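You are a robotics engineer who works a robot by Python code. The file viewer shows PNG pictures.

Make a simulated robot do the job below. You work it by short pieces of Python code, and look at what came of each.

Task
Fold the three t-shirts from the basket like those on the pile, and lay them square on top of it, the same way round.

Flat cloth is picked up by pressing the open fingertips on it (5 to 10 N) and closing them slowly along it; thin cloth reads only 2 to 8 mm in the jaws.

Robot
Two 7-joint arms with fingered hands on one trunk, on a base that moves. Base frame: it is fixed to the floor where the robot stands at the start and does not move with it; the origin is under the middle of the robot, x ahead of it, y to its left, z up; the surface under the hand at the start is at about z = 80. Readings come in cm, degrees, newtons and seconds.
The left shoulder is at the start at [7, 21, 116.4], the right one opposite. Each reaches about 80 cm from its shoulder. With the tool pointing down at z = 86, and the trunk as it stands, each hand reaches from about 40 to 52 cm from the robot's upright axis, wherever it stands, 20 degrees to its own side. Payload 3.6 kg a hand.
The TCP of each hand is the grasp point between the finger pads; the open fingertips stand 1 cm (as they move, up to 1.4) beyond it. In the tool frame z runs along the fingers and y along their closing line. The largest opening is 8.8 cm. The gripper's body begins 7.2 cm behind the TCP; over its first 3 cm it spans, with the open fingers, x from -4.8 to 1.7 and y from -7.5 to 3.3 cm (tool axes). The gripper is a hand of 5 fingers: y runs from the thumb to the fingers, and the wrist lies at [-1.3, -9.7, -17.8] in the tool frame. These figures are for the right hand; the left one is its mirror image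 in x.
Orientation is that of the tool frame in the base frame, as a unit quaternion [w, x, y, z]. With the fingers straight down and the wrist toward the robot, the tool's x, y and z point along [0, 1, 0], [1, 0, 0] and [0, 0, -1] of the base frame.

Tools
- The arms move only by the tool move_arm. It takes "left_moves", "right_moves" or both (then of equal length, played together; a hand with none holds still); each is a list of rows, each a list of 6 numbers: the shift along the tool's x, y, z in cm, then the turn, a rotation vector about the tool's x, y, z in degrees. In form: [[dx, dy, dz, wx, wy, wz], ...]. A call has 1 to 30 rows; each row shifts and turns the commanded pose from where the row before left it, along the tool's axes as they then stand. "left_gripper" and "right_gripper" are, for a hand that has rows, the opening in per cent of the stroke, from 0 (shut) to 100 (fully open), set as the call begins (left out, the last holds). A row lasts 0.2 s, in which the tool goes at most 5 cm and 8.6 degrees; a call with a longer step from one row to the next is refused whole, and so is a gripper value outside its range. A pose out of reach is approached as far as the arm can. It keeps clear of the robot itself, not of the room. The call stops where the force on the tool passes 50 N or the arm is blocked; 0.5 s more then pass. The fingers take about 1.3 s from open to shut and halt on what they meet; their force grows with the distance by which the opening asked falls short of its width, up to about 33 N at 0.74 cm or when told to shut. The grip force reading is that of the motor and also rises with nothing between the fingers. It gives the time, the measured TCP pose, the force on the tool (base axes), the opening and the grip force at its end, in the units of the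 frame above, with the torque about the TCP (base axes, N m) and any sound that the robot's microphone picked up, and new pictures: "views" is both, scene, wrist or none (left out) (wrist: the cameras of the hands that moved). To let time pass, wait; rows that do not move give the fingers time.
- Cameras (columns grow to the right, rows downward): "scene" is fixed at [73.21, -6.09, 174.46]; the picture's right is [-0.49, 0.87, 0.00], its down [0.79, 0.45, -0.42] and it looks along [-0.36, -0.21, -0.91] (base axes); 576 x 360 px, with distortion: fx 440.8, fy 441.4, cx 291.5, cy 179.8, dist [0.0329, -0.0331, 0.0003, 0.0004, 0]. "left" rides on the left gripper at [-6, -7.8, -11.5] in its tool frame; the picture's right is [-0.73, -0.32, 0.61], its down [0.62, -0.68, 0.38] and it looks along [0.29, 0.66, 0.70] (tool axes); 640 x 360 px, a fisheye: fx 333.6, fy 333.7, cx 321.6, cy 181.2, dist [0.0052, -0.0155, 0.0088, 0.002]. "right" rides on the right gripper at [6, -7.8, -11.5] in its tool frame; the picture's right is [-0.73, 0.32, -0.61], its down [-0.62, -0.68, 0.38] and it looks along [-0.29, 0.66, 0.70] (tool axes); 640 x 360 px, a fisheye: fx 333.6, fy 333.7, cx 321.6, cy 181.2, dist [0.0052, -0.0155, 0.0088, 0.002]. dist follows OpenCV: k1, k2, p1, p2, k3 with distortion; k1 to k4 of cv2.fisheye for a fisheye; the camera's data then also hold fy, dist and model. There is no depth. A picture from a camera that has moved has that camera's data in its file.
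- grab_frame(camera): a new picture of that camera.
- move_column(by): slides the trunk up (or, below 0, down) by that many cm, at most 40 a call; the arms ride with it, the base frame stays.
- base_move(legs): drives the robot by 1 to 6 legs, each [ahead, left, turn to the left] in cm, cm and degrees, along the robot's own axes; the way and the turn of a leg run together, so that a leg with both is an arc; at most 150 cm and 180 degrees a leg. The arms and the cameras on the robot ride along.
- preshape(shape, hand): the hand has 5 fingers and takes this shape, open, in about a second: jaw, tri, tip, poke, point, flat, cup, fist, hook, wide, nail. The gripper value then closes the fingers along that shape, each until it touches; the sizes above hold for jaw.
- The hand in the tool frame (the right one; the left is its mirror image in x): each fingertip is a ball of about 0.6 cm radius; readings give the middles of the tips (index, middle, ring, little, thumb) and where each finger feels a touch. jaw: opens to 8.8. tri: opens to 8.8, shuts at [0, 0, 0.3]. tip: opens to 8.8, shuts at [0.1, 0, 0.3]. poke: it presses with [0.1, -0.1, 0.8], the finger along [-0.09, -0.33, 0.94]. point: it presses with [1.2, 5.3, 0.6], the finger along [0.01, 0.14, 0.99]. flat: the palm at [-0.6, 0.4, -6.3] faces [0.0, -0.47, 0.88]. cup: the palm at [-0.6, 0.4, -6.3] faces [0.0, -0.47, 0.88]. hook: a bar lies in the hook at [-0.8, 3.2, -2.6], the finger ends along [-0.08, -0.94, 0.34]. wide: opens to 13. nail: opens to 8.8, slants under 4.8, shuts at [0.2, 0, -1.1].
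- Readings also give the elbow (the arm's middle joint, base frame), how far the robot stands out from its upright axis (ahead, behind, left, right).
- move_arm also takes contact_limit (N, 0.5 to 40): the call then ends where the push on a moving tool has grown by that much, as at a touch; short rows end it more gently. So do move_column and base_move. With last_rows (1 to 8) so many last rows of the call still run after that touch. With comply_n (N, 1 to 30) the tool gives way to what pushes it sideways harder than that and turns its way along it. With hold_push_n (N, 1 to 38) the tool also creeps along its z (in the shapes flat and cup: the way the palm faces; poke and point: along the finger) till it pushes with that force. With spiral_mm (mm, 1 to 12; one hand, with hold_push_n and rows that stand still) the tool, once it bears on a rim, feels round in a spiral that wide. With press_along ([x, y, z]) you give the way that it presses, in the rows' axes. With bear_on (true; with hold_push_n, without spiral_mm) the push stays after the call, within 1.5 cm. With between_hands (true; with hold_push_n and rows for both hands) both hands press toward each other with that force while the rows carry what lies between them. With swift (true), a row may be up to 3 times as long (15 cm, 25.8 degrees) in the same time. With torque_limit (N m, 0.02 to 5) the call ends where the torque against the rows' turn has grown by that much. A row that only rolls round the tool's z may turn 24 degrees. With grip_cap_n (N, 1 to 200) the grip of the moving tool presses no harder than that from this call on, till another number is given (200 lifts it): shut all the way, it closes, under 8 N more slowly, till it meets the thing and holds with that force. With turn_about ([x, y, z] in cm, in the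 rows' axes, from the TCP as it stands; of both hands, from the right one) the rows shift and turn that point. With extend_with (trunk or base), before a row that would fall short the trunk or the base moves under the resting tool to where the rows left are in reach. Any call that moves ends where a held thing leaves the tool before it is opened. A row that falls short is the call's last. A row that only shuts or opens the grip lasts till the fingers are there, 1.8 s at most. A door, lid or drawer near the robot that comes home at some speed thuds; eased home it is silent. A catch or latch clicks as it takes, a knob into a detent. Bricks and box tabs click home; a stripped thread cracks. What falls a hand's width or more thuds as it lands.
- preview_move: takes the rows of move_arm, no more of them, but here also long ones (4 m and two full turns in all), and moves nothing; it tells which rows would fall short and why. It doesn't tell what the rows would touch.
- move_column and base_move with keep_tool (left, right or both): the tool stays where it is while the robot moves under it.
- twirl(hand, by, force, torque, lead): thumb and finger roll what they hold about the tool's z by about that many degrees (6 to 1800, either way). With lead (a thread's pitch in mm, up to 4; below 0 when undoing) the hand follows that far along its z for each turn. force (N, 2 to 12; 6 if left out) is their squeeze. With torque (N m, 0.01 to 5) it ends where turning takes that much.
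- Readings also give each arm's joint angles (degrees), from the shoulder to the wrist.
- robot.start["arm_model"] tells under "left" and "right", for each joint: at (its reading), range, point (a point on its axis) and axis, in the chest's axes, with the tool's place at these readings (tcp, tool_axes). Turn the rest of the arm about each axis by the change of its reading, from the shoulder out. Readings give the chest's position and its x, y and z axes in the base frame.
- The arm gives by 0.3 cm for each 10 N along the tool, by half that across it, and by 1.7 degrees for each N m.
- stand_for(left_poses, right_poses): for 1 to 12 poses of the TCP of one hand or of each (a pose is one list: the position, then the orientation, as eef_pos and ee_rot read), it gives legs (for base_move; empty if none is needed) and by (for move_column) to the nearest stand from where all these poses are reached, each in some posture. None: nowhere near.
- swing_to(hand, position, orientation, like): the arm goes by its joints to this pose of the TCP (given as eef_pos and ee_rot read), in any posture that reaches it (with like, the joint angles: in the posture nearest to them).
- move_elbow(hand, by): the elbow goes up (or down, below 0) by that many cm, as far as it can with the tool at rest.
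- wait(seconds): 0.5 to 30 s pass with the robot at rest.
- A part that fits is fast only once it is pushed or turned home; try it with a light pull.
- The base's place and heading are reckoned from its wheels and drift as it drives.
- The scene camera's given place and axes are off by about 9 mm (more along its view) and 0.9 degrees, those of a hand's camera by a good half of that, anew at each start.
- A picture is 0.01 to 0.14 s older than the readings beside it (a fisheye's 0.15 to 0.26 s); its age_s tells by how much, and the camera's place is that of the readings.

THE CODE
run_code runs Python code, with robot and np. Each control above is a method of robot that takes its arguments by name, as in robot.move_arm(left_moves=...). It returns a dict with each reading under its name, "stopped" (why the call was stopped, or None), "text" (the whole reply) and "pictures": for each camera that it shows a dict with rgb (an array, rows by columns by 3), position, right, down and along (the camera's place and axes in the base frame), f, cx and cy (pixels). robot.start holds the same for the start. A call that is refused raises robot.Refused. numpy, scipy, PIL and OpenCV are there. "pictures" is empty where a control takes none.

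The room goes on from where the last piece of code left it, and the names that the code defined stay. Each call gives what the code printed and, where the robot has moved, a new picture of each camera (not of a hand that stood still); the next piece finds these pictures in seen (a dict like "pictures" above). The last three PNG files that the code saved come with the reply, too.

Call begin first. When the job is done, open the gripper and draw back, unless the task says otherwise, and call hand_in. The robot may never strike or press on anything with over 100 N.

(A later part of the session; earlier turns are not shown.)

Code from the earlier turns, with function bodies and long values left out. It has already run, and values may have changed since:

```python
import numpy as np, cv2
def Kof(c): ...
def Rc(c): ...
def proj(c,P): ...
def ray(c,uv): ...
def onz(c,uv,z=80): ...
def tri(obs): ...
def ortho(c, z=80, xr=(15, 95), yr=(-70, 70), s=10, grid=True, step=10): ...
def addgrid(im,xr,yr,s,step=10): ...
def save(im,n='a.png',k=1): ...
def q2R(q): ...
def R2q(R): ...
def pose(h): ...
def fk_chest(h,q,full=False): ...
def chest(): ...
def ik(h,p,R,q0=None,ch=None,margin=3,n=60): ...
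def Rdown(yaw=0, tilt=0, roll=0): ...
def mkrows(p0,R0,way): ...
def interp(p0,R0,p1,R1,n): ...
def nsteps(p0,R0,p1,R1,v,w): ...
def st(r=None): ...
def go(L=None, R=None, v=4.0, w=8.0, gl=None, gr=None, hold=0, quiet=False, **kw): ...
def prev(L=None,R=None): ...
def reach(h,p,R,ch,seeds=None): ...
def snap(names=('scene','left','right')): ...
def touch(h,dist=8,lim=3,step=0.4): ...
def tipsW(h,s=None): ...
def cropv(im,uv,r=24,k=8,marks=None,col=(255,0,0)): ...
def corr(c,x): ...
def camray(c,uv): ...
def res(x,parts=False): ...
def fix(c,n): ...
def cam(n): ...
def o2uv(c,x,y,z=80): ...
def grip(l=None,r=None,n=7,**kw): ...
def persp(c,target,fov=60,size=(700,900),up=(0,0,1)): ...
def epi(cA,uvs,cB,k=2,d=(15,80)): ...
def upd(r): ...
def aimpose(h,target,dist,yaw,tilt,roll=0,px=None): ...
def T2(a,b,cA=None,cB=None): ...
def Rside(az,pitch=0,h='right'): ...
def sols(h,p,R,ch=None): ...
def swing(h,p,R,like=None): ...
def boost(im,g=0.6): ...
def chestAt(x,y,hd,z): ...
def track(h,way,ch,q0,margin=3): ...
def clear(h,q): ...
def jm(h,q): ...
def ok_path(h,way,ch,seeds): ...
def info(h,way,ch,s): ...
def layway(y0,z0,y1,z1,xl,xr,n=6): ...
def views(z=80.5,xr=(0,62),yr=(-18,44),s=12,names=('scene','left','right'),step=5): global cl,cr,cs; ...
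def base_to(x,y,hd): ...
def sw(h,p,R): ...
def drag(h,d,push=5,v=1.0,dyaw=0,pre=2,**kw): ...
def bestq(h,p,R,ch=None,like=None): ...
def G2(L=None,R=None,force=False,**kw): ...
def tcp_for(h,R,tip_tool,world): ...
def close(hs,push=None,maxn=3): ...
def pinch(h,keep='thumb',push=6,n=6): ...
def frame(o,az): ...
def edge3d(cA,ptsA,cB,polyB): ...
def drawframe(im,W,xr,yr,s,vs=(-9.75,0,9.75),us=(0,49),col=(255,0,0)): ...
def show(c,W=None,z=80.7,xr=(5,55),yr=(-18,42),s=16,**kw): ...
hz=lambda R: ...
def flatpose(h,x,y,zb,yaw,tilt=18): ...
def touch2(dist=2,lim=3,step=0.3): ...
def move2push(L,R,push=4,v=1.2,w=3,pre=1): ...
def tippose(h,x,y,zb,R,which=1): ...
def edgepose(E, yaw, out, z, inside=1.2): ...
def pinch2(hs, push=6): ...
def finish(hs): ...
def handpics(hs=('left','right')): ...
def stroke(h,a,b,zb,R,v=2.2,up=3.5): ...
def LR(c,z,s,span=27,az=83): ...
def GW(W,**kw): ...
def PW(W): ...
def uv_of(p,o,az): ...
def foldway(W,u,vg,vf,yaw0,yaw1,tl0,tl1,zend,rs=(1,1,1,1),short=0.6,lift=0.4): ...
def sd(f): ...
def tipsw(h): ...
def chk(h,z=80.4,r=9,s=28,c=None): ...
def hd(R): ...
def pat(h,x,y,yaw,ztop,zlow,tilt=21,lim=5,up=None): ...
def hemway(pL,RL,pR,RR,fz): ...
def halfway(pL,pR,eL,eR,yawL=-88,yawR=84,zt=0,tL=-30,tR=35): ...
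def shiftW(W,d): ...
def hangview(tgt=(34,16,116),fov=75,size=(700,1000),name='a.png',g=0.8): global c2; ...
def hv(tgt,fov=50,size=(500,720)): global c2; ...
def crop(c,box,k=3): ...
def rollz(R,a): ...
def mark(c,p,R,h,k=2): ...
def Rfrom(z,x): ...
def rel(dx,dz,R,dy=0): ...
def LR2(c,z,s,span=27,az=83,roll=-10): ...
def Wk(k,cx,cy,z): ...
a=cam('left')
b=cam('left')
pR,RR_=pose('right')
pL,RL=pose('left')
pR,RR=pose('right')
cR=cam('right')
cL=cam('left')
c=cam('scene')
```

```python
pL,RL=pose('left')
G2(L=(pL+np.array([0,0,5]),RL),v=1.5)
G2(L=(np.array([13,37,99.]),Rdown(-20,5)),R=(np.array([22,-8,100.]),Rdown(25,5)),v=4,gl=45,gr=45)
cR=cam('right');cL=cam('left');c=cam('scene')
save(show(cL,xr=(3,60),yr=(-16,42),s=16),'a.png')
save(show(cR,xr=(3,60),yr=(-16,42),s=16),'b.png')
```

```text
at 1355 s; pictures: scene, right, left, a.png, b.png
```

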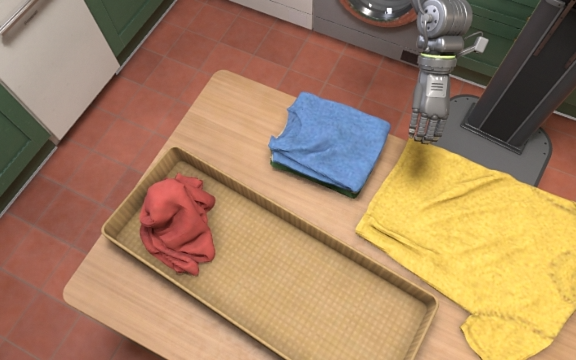

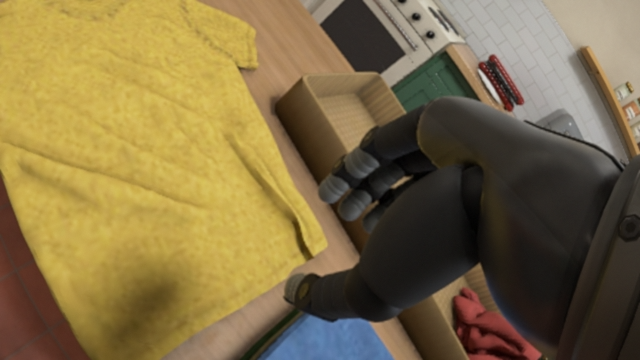

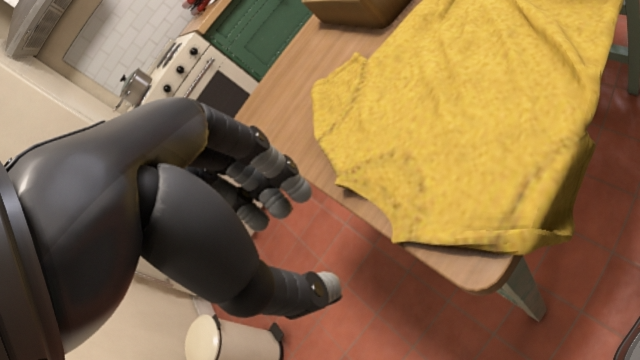

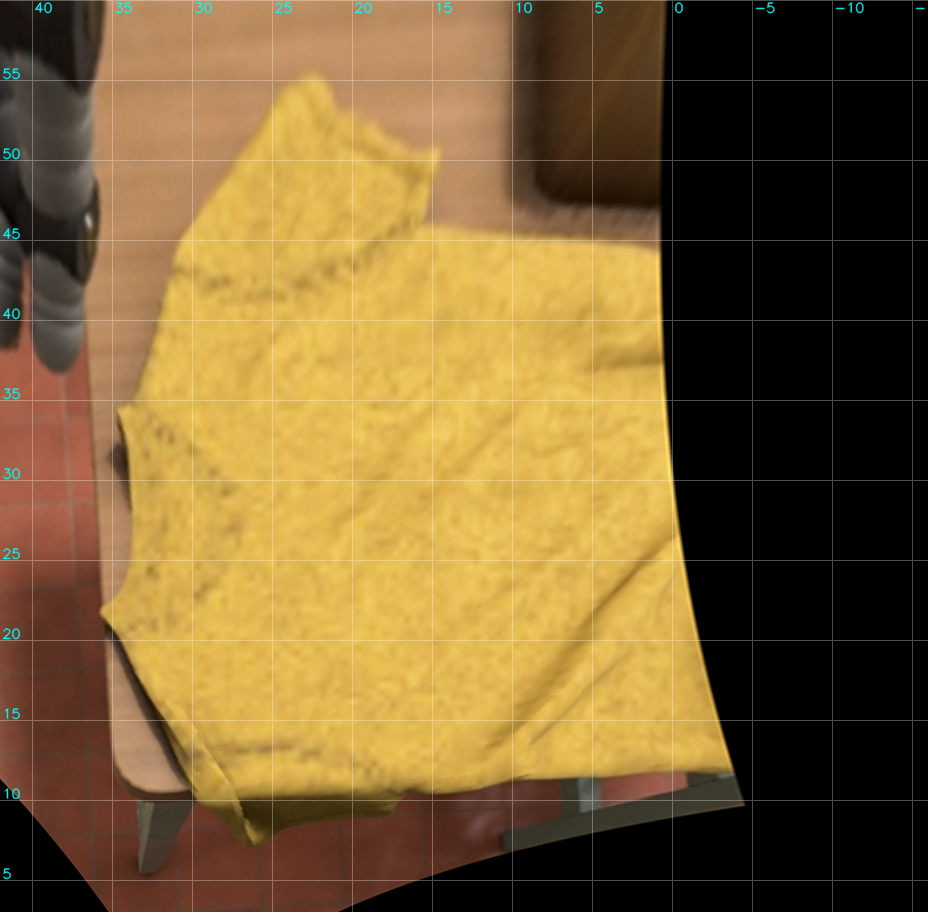

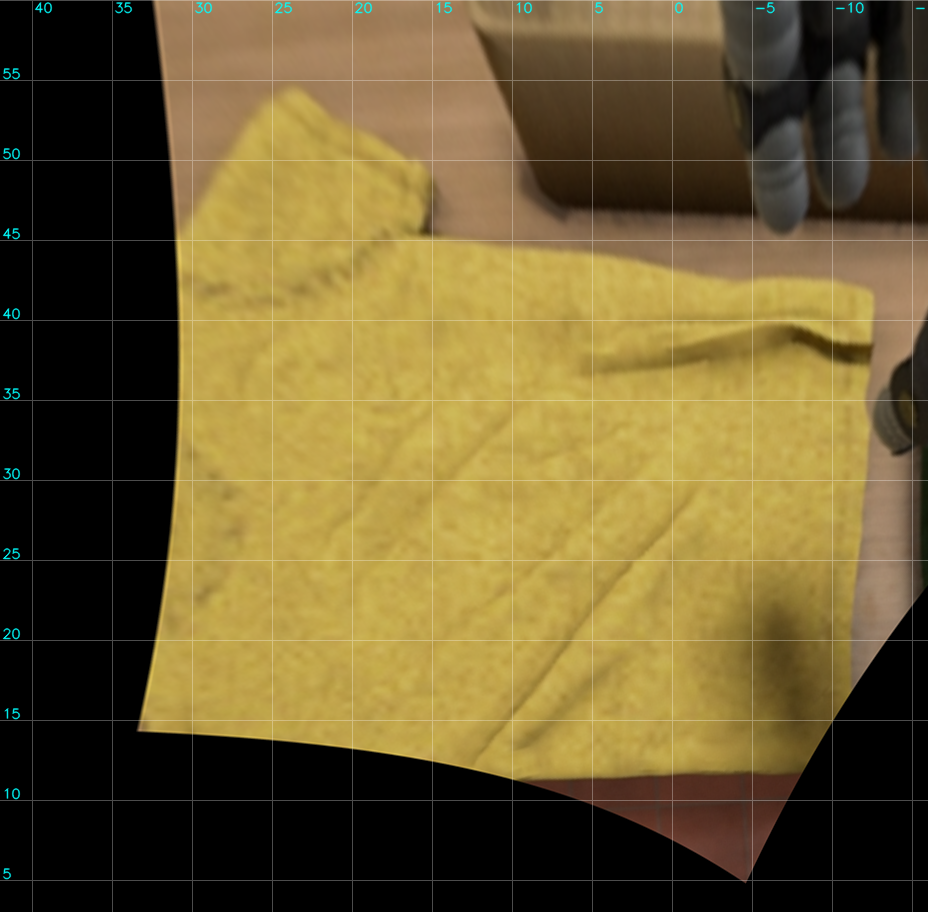

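```python
G2(L=(np.array([10,25,97.]),Rdown(-25,0)),v=4,gl=0,gr=32)
base_to(-21,2,-5)
RR=Rdown(-2,12)
G2(L=(np.array([21,-3,90.]),Rdown(-30,0)),R=(np.array([40.6,-6,88.]),RR),v=4)
G2(L=(np.array([21,-6,83.]),Rdown(-30,0)),R=(np.array([41.2,-6,84.2]),RR),v=2.5)
print(tipsw('right'))
cR=cam('right')
save(chk('right',z=81.3),'a.png')
save(boost(persp(cR,(40,-6,81),fov=50,size=(900,700))['rgb'],0.7),'b.png')
```

```text
[[43.68521369 -5.44206058 84.46110766]
 [43.75273556 -6.84504537 84.33955734]
 [43.59790511 -8.23124762 84.69221983]
 [43.43392724 -9.49862178 85.73733897]
 [38.54351099 -5.72824579 83.33594482]]
at 1363 s; pictures: scene, right, left, a.png, b.png
```

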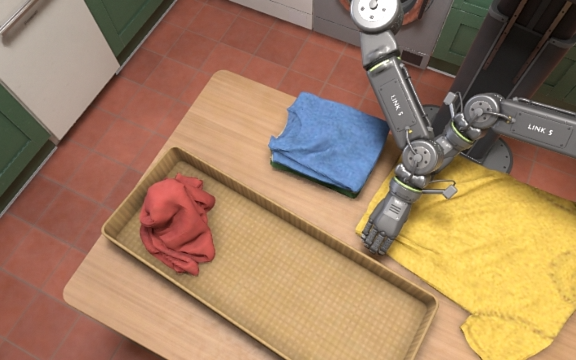

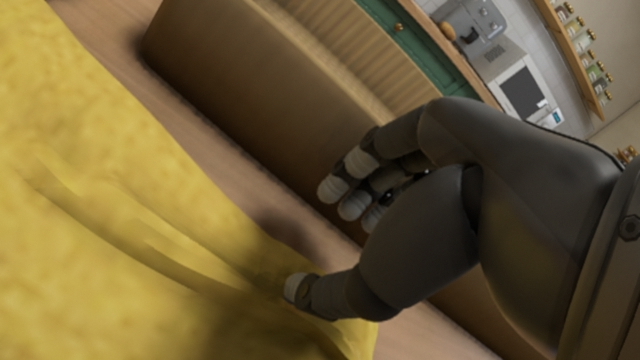

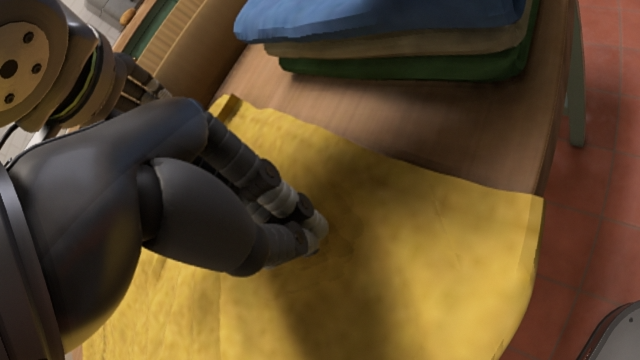

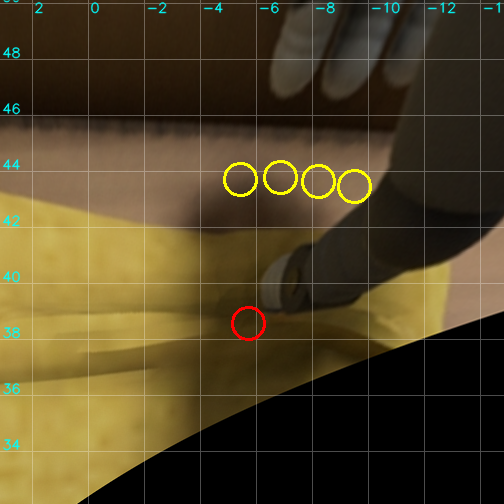

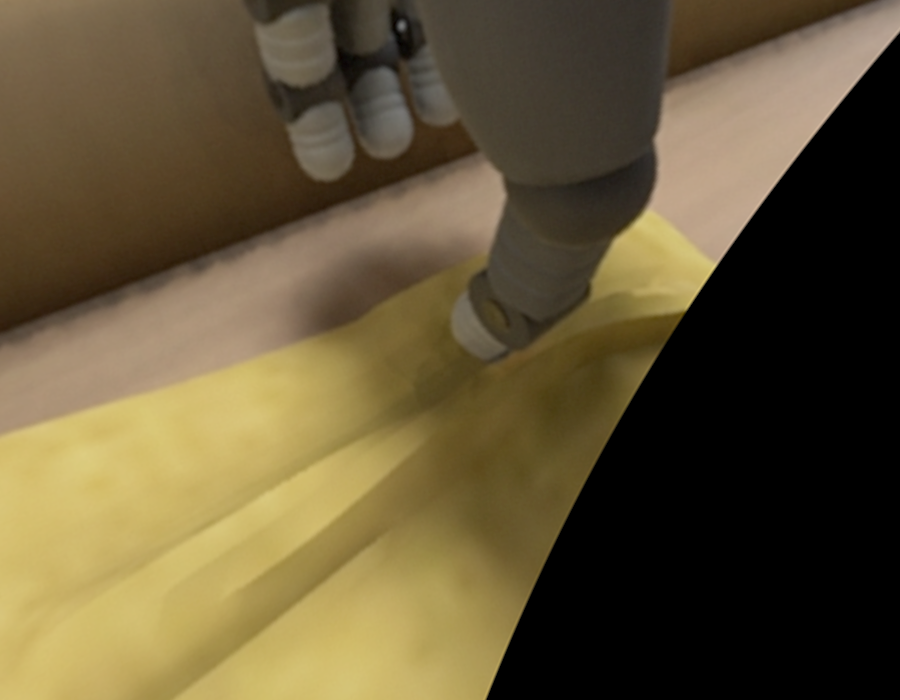

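```python
RR=Rdown(-2,5)
G2(R=(np.array([41.7,-6,84.0]),RR),v=1.5,gr=28,hold=3)
print(tipsw('right'))
G2(L=(np.array([21,-6,82.3]),Rdown(-30,0)),R=(np.array([41.7,-6,82.3]),RR),v=1.5)
touch2(dist=2.5)
pinch2({'right':'thumb'})
finish(['right'])
st()
pL,RL=pose('left');pR,RR=pose('right')
G2(L=(pL+np.array([0,0,-0.3]),RL),R=(pR+np.array([0.3,0,1.2]),RR),v=0.6,hold=1)
for k in range(3):
    pL,RL=pose('left')
    G2(R=(np.array([pR[0]+0.3+0.7*(k+1),pR[1],pR[2]+1.2]),RR),v=0.4,hold=3); st()
save(handpics(),'a.png',2)
```

```text
[[43.53665691 -5.51720766 83.75861969]
 [43.56199706 -6.98912409 83.76957025]
 [43.4197269  -8.30379212 84.14614318]
 [43.54556984 -9.66689616 85.09914418]
 [39.83812792 -5.83171452 83.42013966]]
l p=[21.  -6.1 81.2] z=[-0. -0. -1.] y=[ 0.87 -0.5  -0.  ] F=[-1.0, 0.1, 1.1] w=0.00 g=14.2 q=[59, 18, -108, 98, 16, -61, 84]
r p=[41.2 -6.  81.2] z=[ 0.09 -0.01 -1.  ] y=[ 1.   -0.04  0.09] F=[0.6, 0.1, -0.5] w=0.39 g=11.7 q=[58, 11, -90, 58, 21, -48, 74]
base [-20.85, 2.38, -5.3] chest [-20.58, 1.97, 126.61] t=1372.1 stopped=None
STOP stopped in row 4 (right hand): the held thing left the tool; the commanded pose is now the measured one
l p=[21.1 -6.  81.3] z=[-0. -0. -1.] y=[ 0.87 -0.5  -0.  ] F=[-0.2, -0.5, 0.7] w=0.00 g=13.8 q=[59, 18, -108, 98, 16, -60, 84]
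r p=[42.2 -6.2 82.2] z=[ 0.09 -0.01 -1.  ] y=[ 1.   -0.04  0.09] F=[-0.1, 0.3, 0.5] w=0.00 g=12.4 q=[58, 10, -89, 57, 23, -47, 72]
base [-20.85, 2.38, -5.3] chest [-20.58, 1.97, 126.61] t=1375.4 stopped=None
l p=[21.1 -6.  81.3] z=[-0. -0. -1.] y=[ 0.87 -0.5  -0.  ] F=[-0.1, -0.5, 1.9] w=0.00 g=14.2 q=[59, 18, -108, 98, 16, -60, 84]
r p=[42.7 -6.  82.4] z=[ 0.09 -0.01 -1.  ] y=[ 1.   -0.04  0.09] F=[0.0, -0.1, -0.2] w=0.00 g=12.3 q=[59, 9, -89, 55, 24, -46, 70]
base [-20.85, 2.38, -5.3] chest [-20.58, 1.97, 126.61] t=1377.2 stopped=None
l p=[21.1 -6.  81.3] z=[-0. -0. -1.] y=[ 0.87 -0.5   0.  ] F=[-0.9, 0.2, 0.6] w=0.00 g=13.8 q=[59, 18, -108, 98, 16, -60, 84]
r p=[43.5 -6.  82.3] z=[ 0.09 -0.01 -1.  ] y=[ 1.   -0.04  0.09] F=[-0.2, -0.3, 0.5] w=0.00 g=12.0 q=[59, 7, -89, 51, 25, -45, 68]
base [-20.85, 2.38, -5.3] chest [-20.59, 1.97, 126.61] t=1379.5 stopped=None
at 1380 s; pictures: scene, right, left, a.png
```

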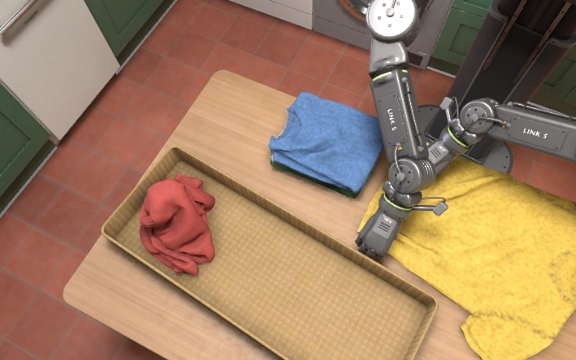

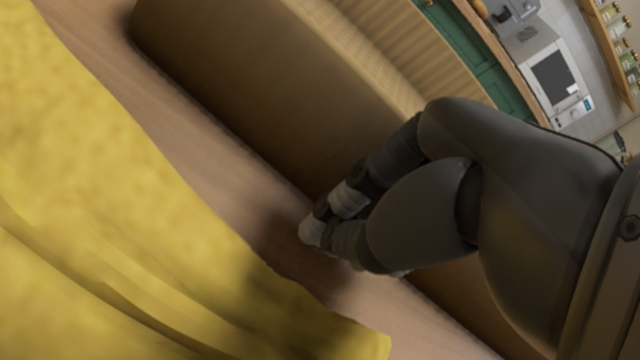

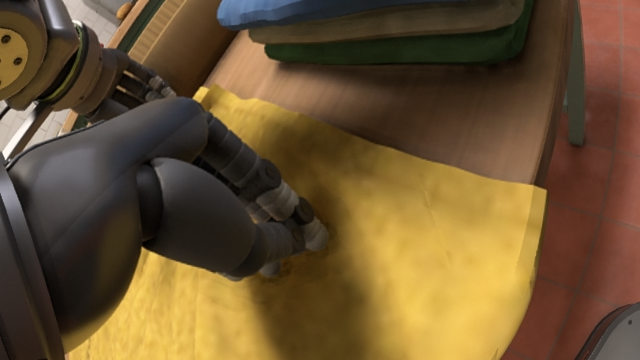

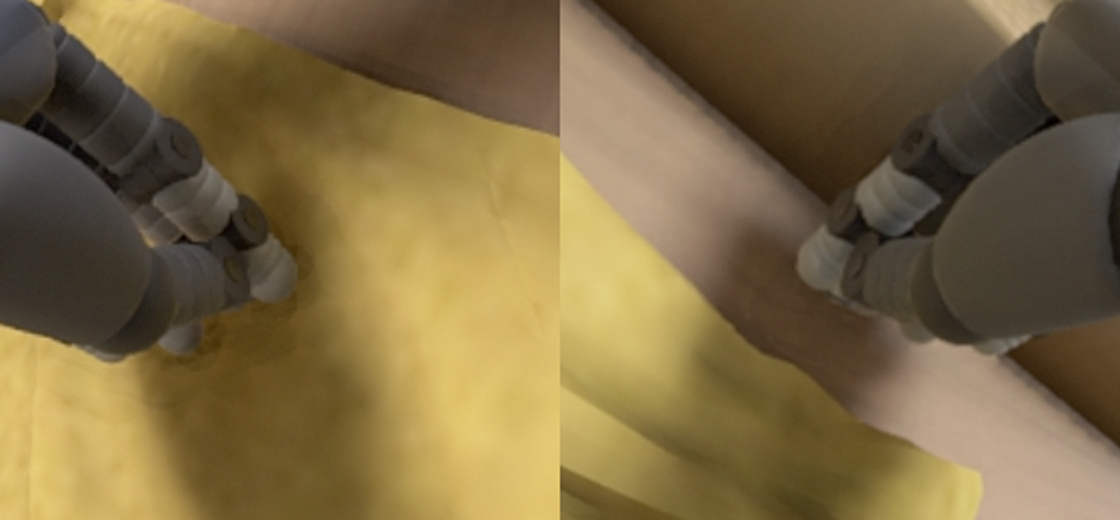

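```python
pL,RL=pose('left');pR,RR=pose('right')
G2(R=(np.array([41.5,-6,85.]),RR),v=1.5)
save(chk('right',z=81.0),'b.png')
G2(R=(np.array([40.1,-6,83.]),RR),v=1.5)
touch('right',dist=3,step=0.3)
pL,RL=pose('left');pR,RR=pose('right')
move2push((pL+np.array([-3.0,0,0]),RL),(pR+np.array([0.5,0,0]),RR),push=6,v=0.6)
st()
pL,RL=pose('left');pR,RR=pose('right')
G2(L=(pL+np.array([0,0,3]),RL),R=(pR+np.array([0,0,3]),RR),v=1.5)
G2(L=(np.array([16,4,96.]),Rdown(-30,0)),R=(np.array([33,-12,96.]),Rdown(10,5)),v=3.5,gl=45,gr=45)
cR=cam('right');cL=cam('left')
save(show(cR,xr=(15,50),yr=(-16,24),s=20),'a.png')
save(show(cL,xr=(5,50),yr=(-16,24),s=18),'c.png')
```

```text
l p=[18.  -6.  81.1] z=[ 0. -0. -1.] y=[ 0.87 -0.5   0.  ] F=[2.2, -1.0, 6.7] w=0.00 g=14.4 q=[57, 18, -108, 103, 12, -65, 86]
r p=[40.7 -6.  81.1] z=[ 0.09 -0.01 -1.  ] y=[ 1.   -0.03  0.09] F=[-1.8, 0.6, 4.4] w=0.00 g=11.8 q=[57, 11, -89, 60, 20, -48, 74]
base [-20.85, 2.38, -5.3] chest [-20.79, 2.16, 126.48] t=1388.9 stopped=None
at 1393 s; pictures: scene, right, left, b.png, a.png, c.png
```

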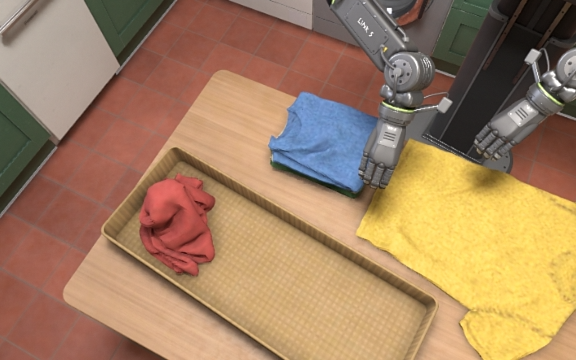

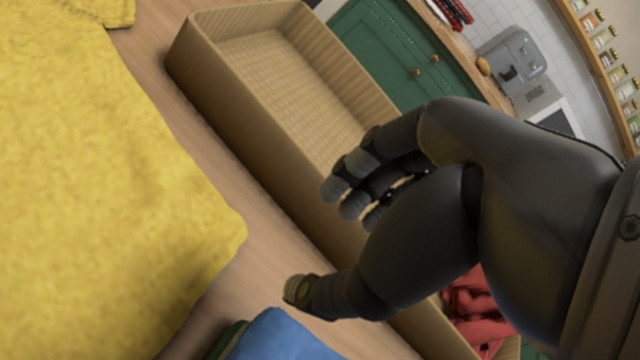

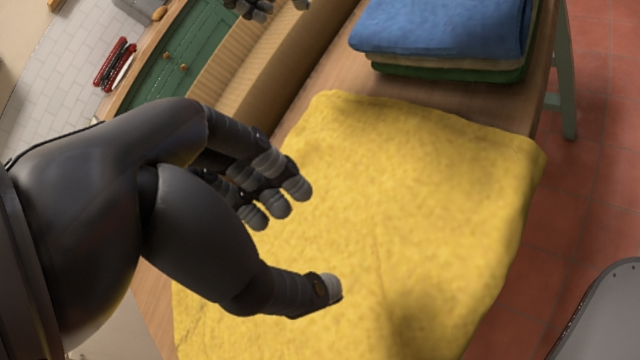

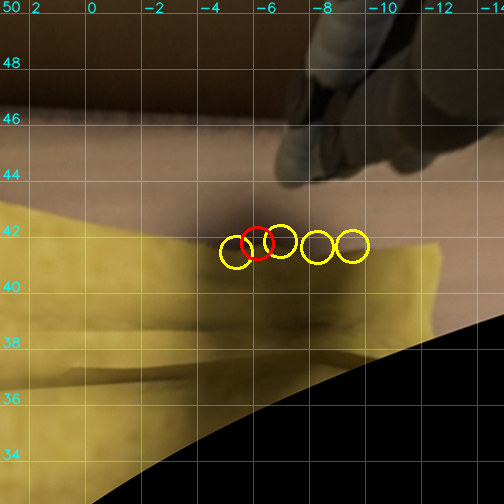

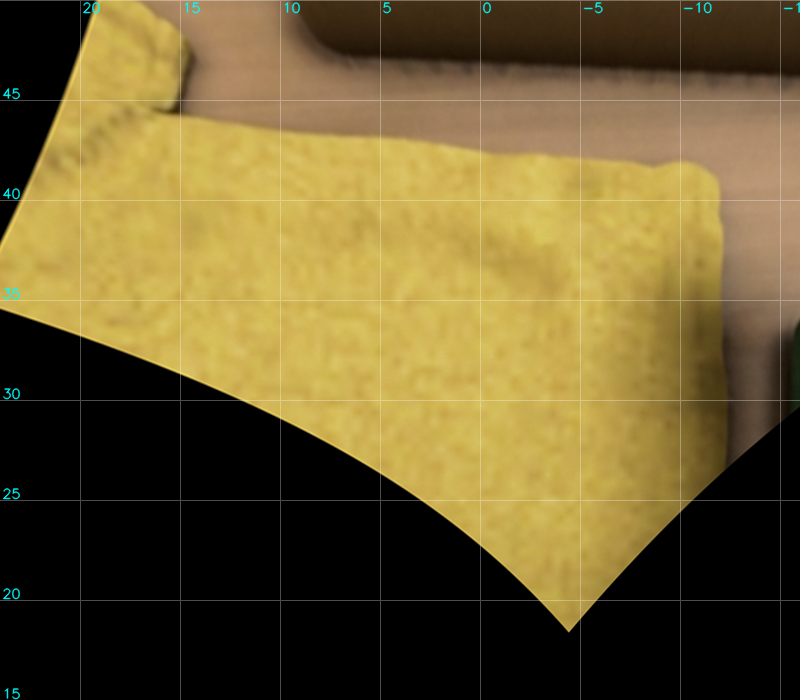

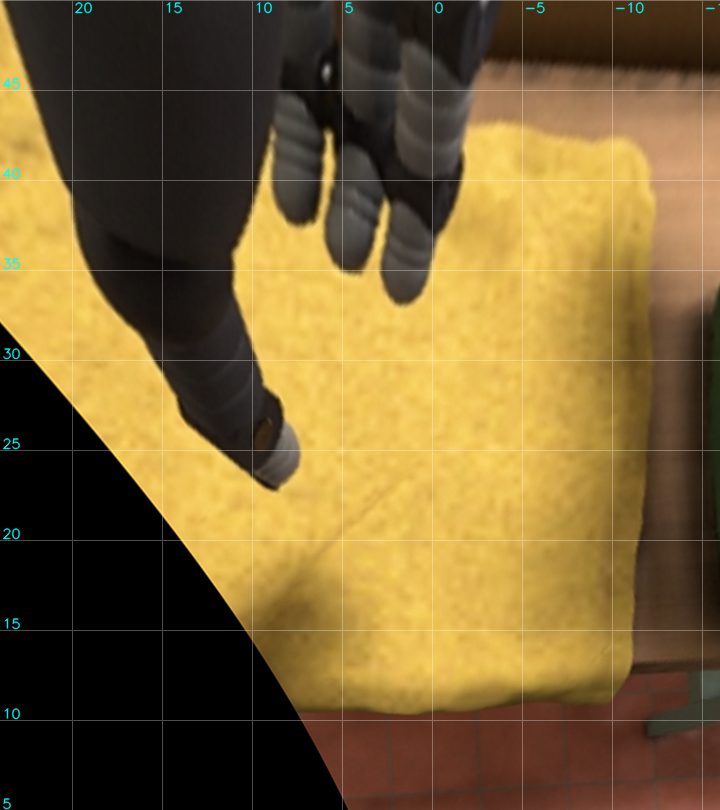

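```python
G2(L=(np.array([24,26,96.]),Rdown(-22,0)),R=(np.array([30,-14,97.]),Rdown(15,5)),v=4)
base_to(-14,10,-6)
G2(L=(np.array([33,35,97.]),Rdown(-20,0)),R=(np.array([36,-6,97.]),Rdown(20,5)),v=4)
upd(robot.move_column(by=-7,keep_tool='both')); st()
W_=frame((25.2,-12.0),87.3)
cR=cam('right');cL=cam('left');c=cam('scene')
save(show(cL,W_,xr=(3,60),yr=(-16,42),s=16),'a.png')
save(show(c,W_,xr=(3,60),yr=(-16,42),s=16),'b.png')
print(W_(10,5) if callable(W_) else W_)
for w in foldway(W_,40,22,10.7,42,-58,0,42,83): print(np.round(w[0],1),hd(w[1]))
```

```text
l p=[33.  34.8 96.9] z=[-0. -0. -1.] y=[ 0.94 -0.34 -0.  ] F=[0.1, -0.5, -0.6] w=3.89 g=0.0 q=[91, 86, -100, 129, 61, -52, 39]
r p=[35.8 -6.  97.2] z=[ 0.08  0.03 -1.  ] y=[0.94 0.34 0.09] F=[-0.3, 1.0, 0.3] w=3.93 g=0.1 q=[76, 50, -84, 119, 48, -60, 51]
base [-14.35, 9.87, -6.1] chest [-14.0, 9.92, 119.54] t=1400.6 stopped=None
[30.66551388 -2.2466335   0.        ]
[45.6 27.1 88.6] [-0.96814764 -0.25038     0.        ]
[37.8 27.5 91.8] [-0.97437006  0.22495105  0.        ]
[30.8 27.8 89.3] [-0.79394324  0.60799189  0.        ]
[27.8 27.9 85. ] [-0.57991329  0.8146782   0.        ]
[27.1 28.  83. ] [-0.52991926  0.8480481   0.        ]
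at 1401 s; pictures: scene, right, left, a.png, b.png
```

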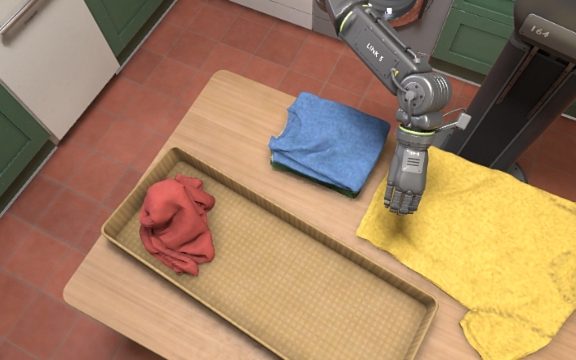

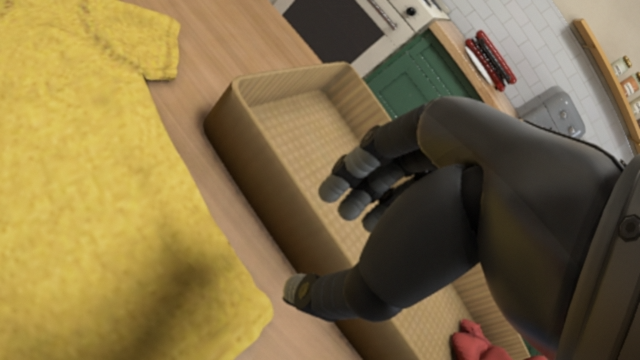

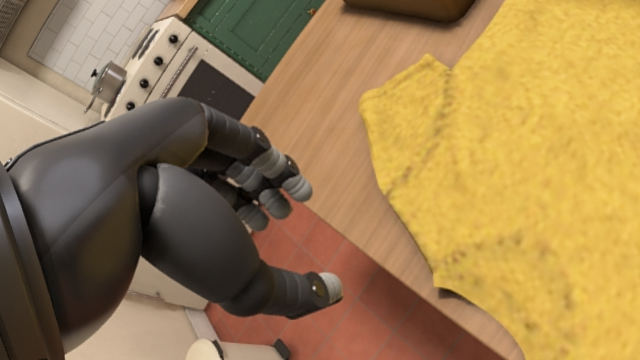

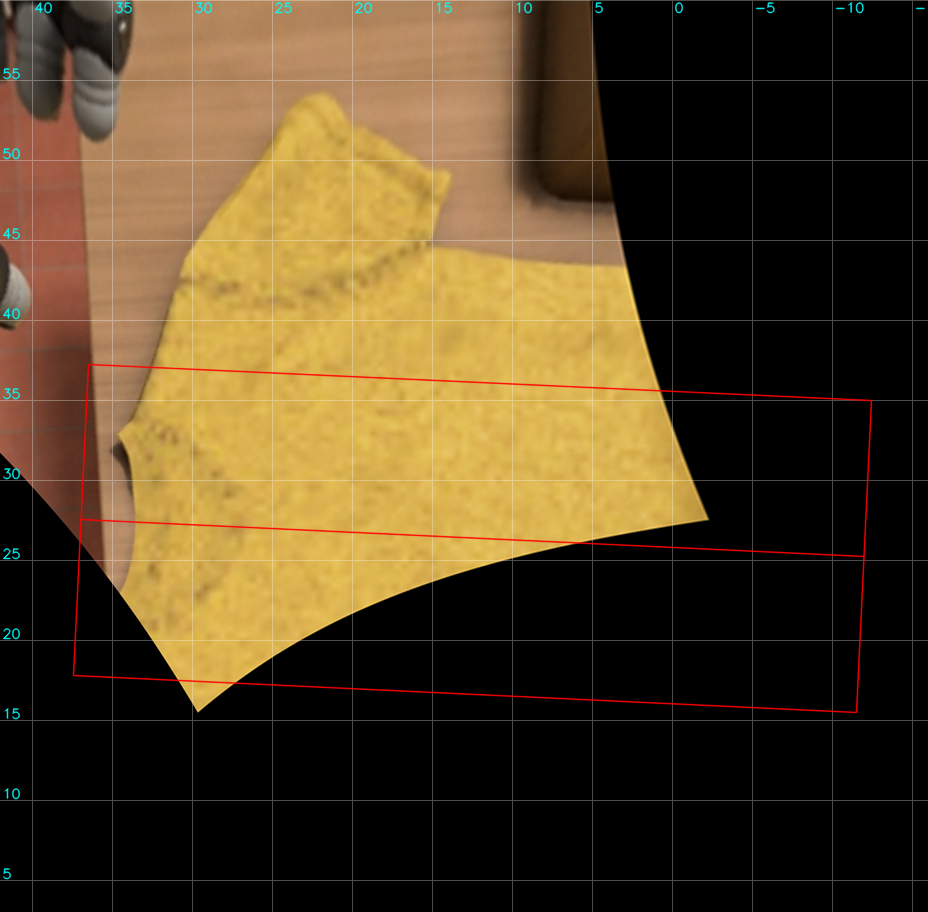

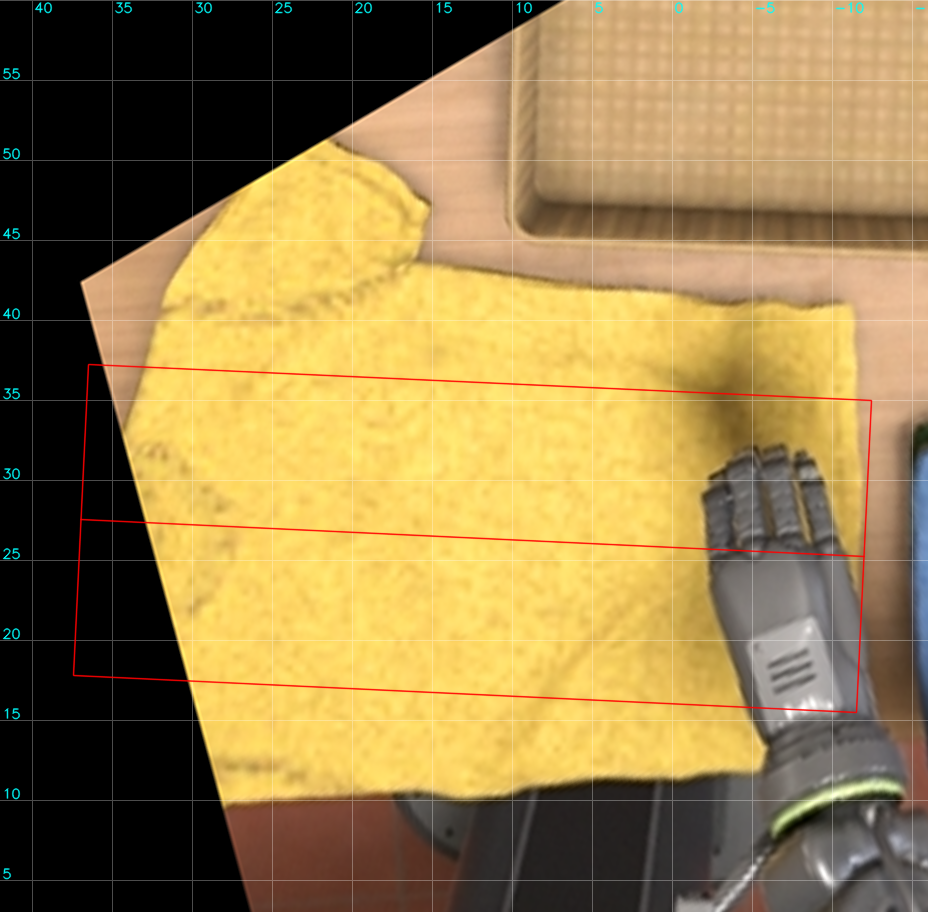

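```python
W_=frame((24.9,-11.8),87.8)
pL,RL=edgepose((48.2,27.6),50,'fingers',83.2)
pR,RR=edgepose((41.5,-6.2),-3,'fingers',83.2)
up=np.array([0,0,6.])
print(pL,pR)
G2(L=(pL+up,RL),R=(pR+up,RR),v=4,gl=45,gr=45)
G2(L=(pL,RL),R=(pR,RR),v=2.5)
save(np.hstack([chk('left',z=80.8),chk('right',z=80.8)]),'a.png')
st()
```

```text
[47.42865487 26.68074667 83.2       ] [40.30164456 -6.13719685 83.2       ]
l p=[47.6 26.7 83. ] z=[-0.02 -0.03 -1.  ] y=[ 0.64  0.76 -0.04] F=[0.2, 0.6, -0.4] w=3.89 g=0.0 q=[87, 29, -122, 79, 59, -72, 122]
r p=[40.2 -6.1 83.2] z=[-0.03 -0.   -1.  ] y=[ 1.   -0.05 -0.03] F=[-0.5, -1.2, 0.0] w=3.93 g=0.1 q=[64, 34, -89, 96, 33, -64, 71]
base [-14.35, 9.87, -6.1] chest [-13.81, 9.71, 119.83] t=1405.0 stopped=None
at 1405 s; pictures: scene, right, left, a.png
```

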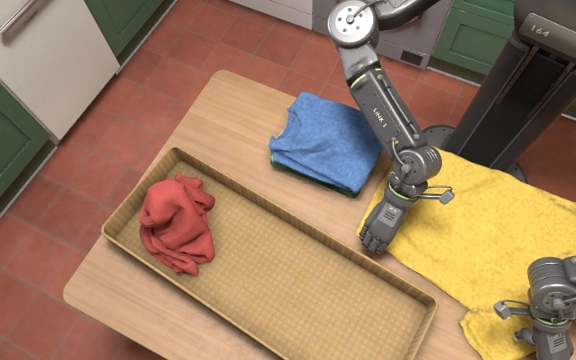

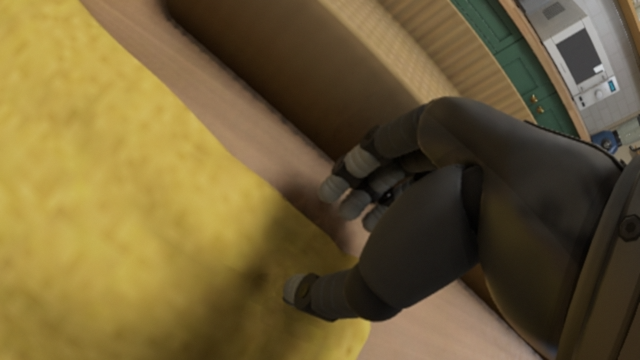

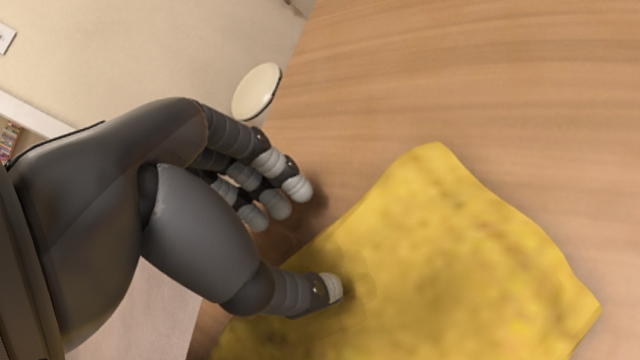

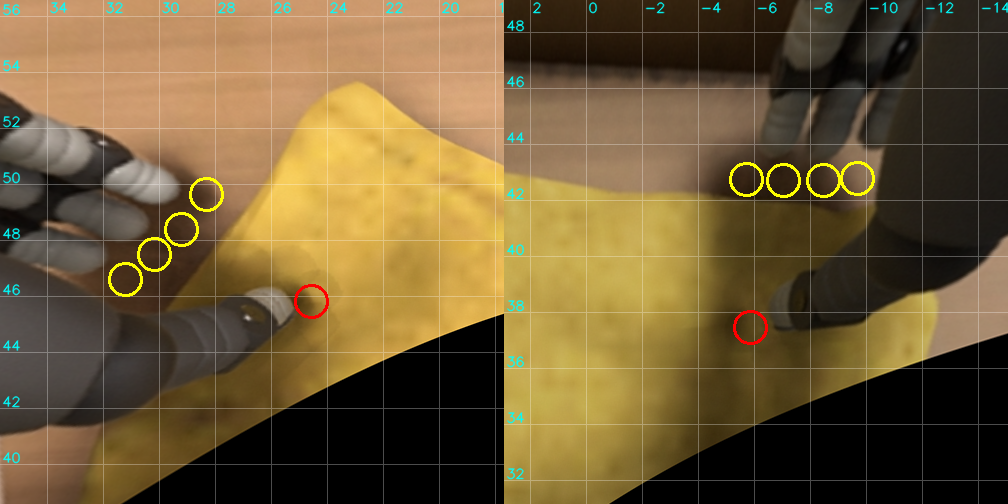

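```python
pL,RL=pose('left');pR,RR=pose('right')
G2(L=(np.array([47.3,26.5,82.2]),RL),R=(np.array([40.7,-6.15,82.2]),RR),v=1.5)
touch2(dist=2)
pinch2({'left':'thumb','right':'thumb'})
finish(['left','right'])
st()
pL,RL=pose('left');pR,RR=pose('right')
PL0=(pL.copy(),RL.copy());PR0=(pR.copy(),RR.copy())
G2(L=(pL+np.array([-0.3,0,2.5]),RL),R=(pR+np.array([-0.3,0,2.0]),RR),v=0.8)
st()
print(uv_of(pL,(24.9,-11.8),87.8),uv_of(pR,(24.9,-11.8),87.8))
save(handpics(),'a.png',2)
```

```text
l p=[46.6 25.7 81. ] z=[-0.02 -0.03 -1.  ] y=[ 0.64  0.76 -0.04] F=[-0.4, -0.3, 3.7] w=0.60 g=12.3 q=[84, 27, -121, 79, 57, -72, 124]
r p=[39.6 -6.2 81.2] z=[-0.03 -0.   -1.  ] y=[ 1.   -0.05 -0.03] F=[-0.6, 0.1, 1.0] w=0.63 g=11.6 q=[62, 34, -89, 95, 31, -63, 72]
base [-14.35, 9.87, -6.1] chest [-13.88, 9.78, 119.6] t=1411.8 stopped=None
l p=[46.2 25.8 83.4] z=[-0.02 -0.03 -1.  ] y=[ 0.64  0.76 -0.04] F=[-0.1, -0.4, -0.5] w=0.32 g=12.4 q=[87, 29, -120, 83, 57, -74, 124]
r p=[39.2 -6.3 82.9] z=[-0.03 -0.   -1.  ] y=[ 1.   -0.05 -0.03] F=[-0.3, -0.2, -0.2] w=0.42 g=11.9 q=[63, 35, -88, 98, 32, -66, 72]
base [-14.35, 9.87, -6.1] chest [-13.77, 9.74, 119.81] t=1413.4 stopped=None
(np.float64(38.29384668106987), np.float64(20.20487580676293)) (np.float64(6.149412740140168), np.float64(14.45459176010868))
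at 1414 s; pictures: scene, right, left, a.png
```

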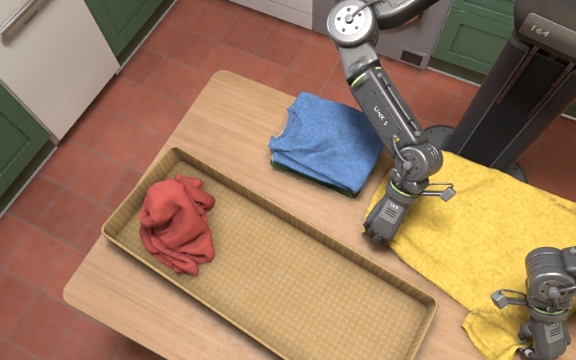

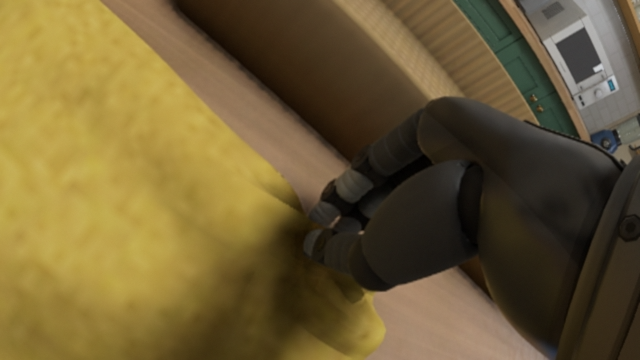

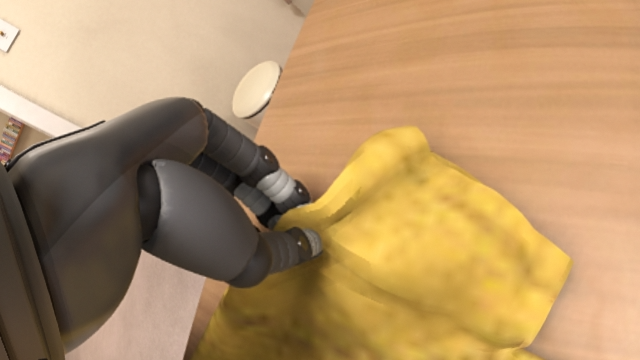

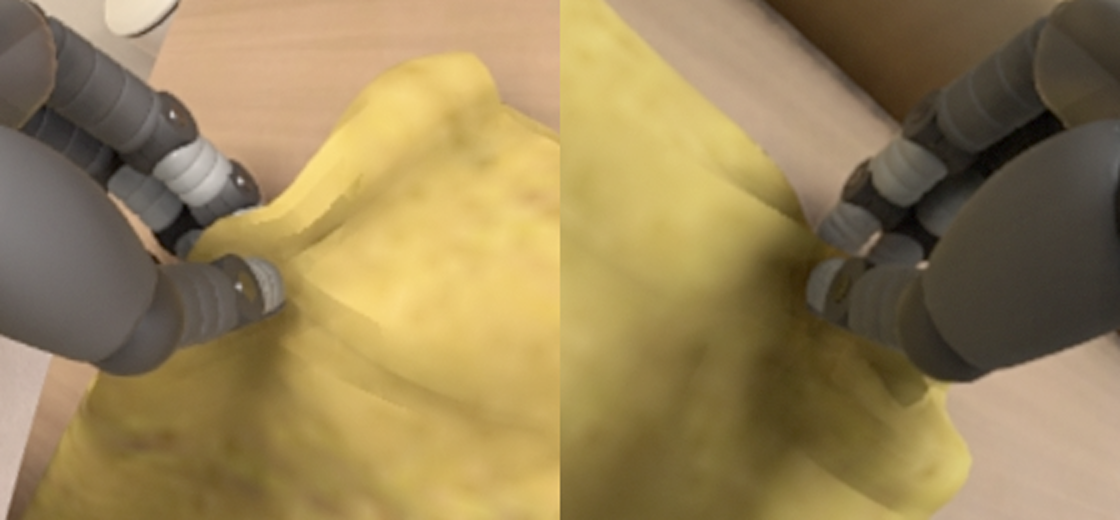

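```python
FL=foldway(W_,38.3,20.2,10.6,50,-52,0,42,83)
FR=foldway(W_,6.15,14.45,10.0,-3,-3,0,40,82.6)
for a,b in zip(FL,FR): print(np.round(a[0],1),np.round(b[0],1))
WF=list(zip(FL,FR))
PW(WF)
GW(WF[:2],v=1.3,w=5)
st()
c=cam('scene'); save(c['rgb'][125:360,340:576],'a.png',4)
```

```text
[43.6 25.8 87.4] [38.2 -6.2 83.8]
[37.  26.1 90.1] [35.1 -6.  85. ]
[31.1 26.3 88. ] [32.5 -5.9 84. ]
[28.6 26.4 84.4] [31.5 -5.9 83.4]
[28.  26.4 83. ] [31.3 -5.9 82.6]
every row is in reach
left 
l p=[37.  25.8 90. ] z=[ 0.31 -0.03 -0.95] y=[ 0.94 -0.1   0.31] F=[-0.1, -0.3, 0.0] w=0.27 g=11.9 q=[88, 60, -123, 127, 3, -62, 104]
r p=[35.1 -6.1 85.1] z=[ 0.3  -0.02 -0.95] y=[ 0.95 -0.05  0.3 ] F=[0.3, 0.4, -0.6] w=0.38 g=11.8 q=[55, 42, -91, 115, 0, -71, 89]
base [-14.35, 9.87, -6.1] chest [-13.79, 9.77, 120.32] t=1416.6 stopped=None
at 1417 s; pictures: scene, right, left, a.png
```

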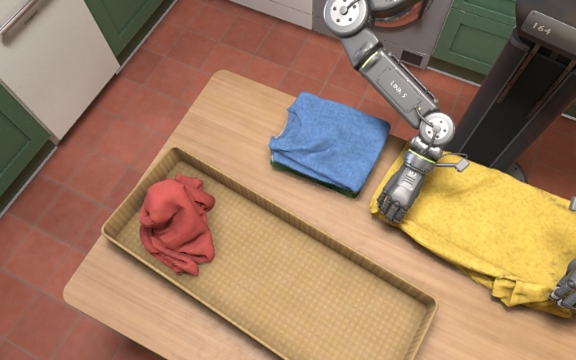

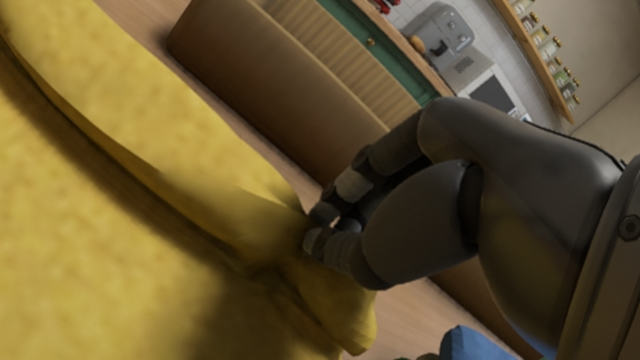

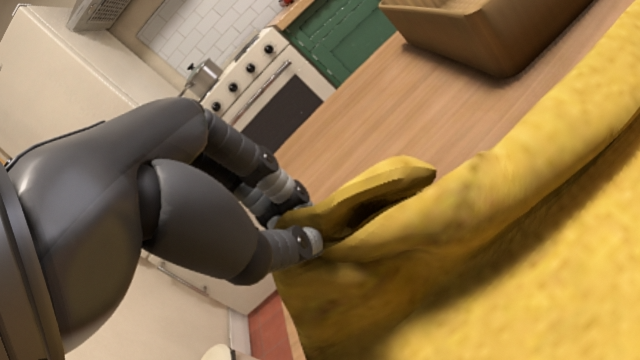

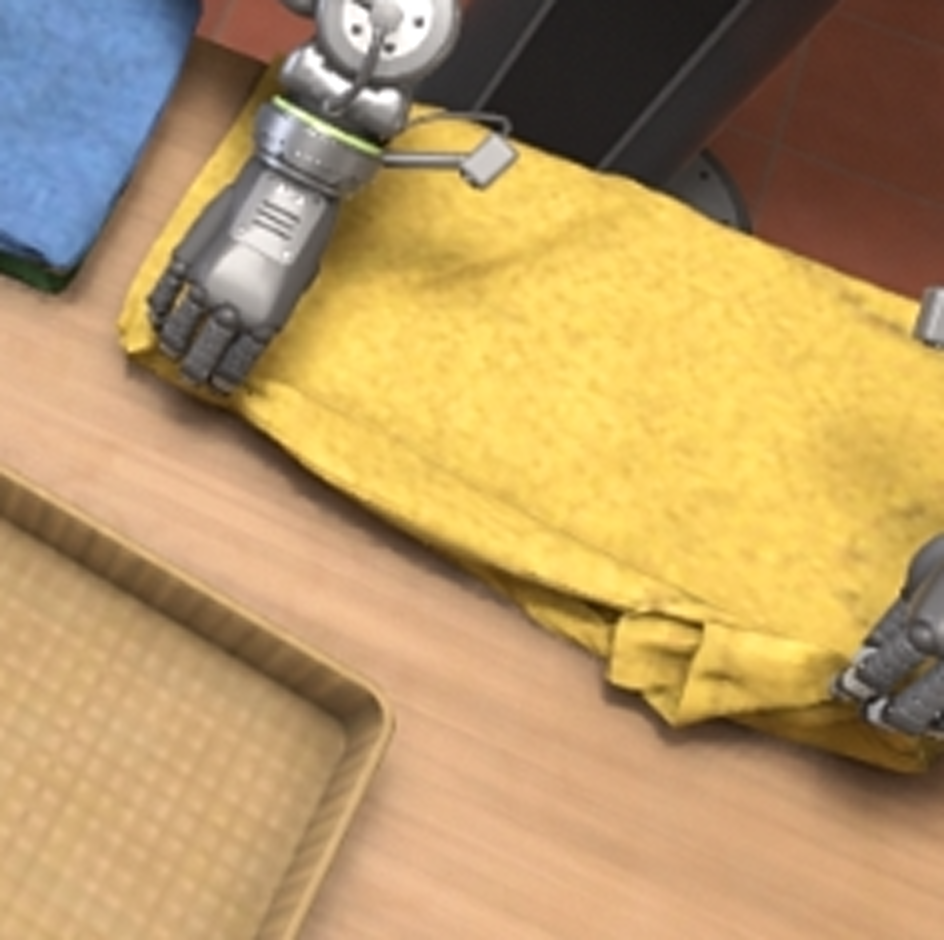

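```python
GW(WF[2:],v=1.3,w=5)
st()
c=cam('scene'); save(c['rgb'][125:360,340:576],'a.png',4)
save(show(c,W_,xr=(3,50),yr=(-16,42),s=16,z=81.3),'b.png')
```

```text
l p=[27.9 26.6 82.9] z=[ 0.41 -0.53 -0.74] y=[ 0.46 -0.58  0.67] F=[0.7, 0.2, -0.2] w=0.26 g=12.0 q=[62, 73, -122, 110, -110, -39, 167]
r p=[31.2 -5.8 82.6] z=[ 0.64 -0.04 -0.77] y=[ 0.77 -0.04  0.64] F=[-0.5, -0.3, 0.1] w=0.37 g=11.7 q=[35, 43, -89, 115, -44, -73, 101]
base [-14.35, 9.87, -6.1] chest [-13.88, 9.77, 119.46] t=1419.8 stopped=None
at 1420 s; pictures: scene, right, left, a.png, b.png
```

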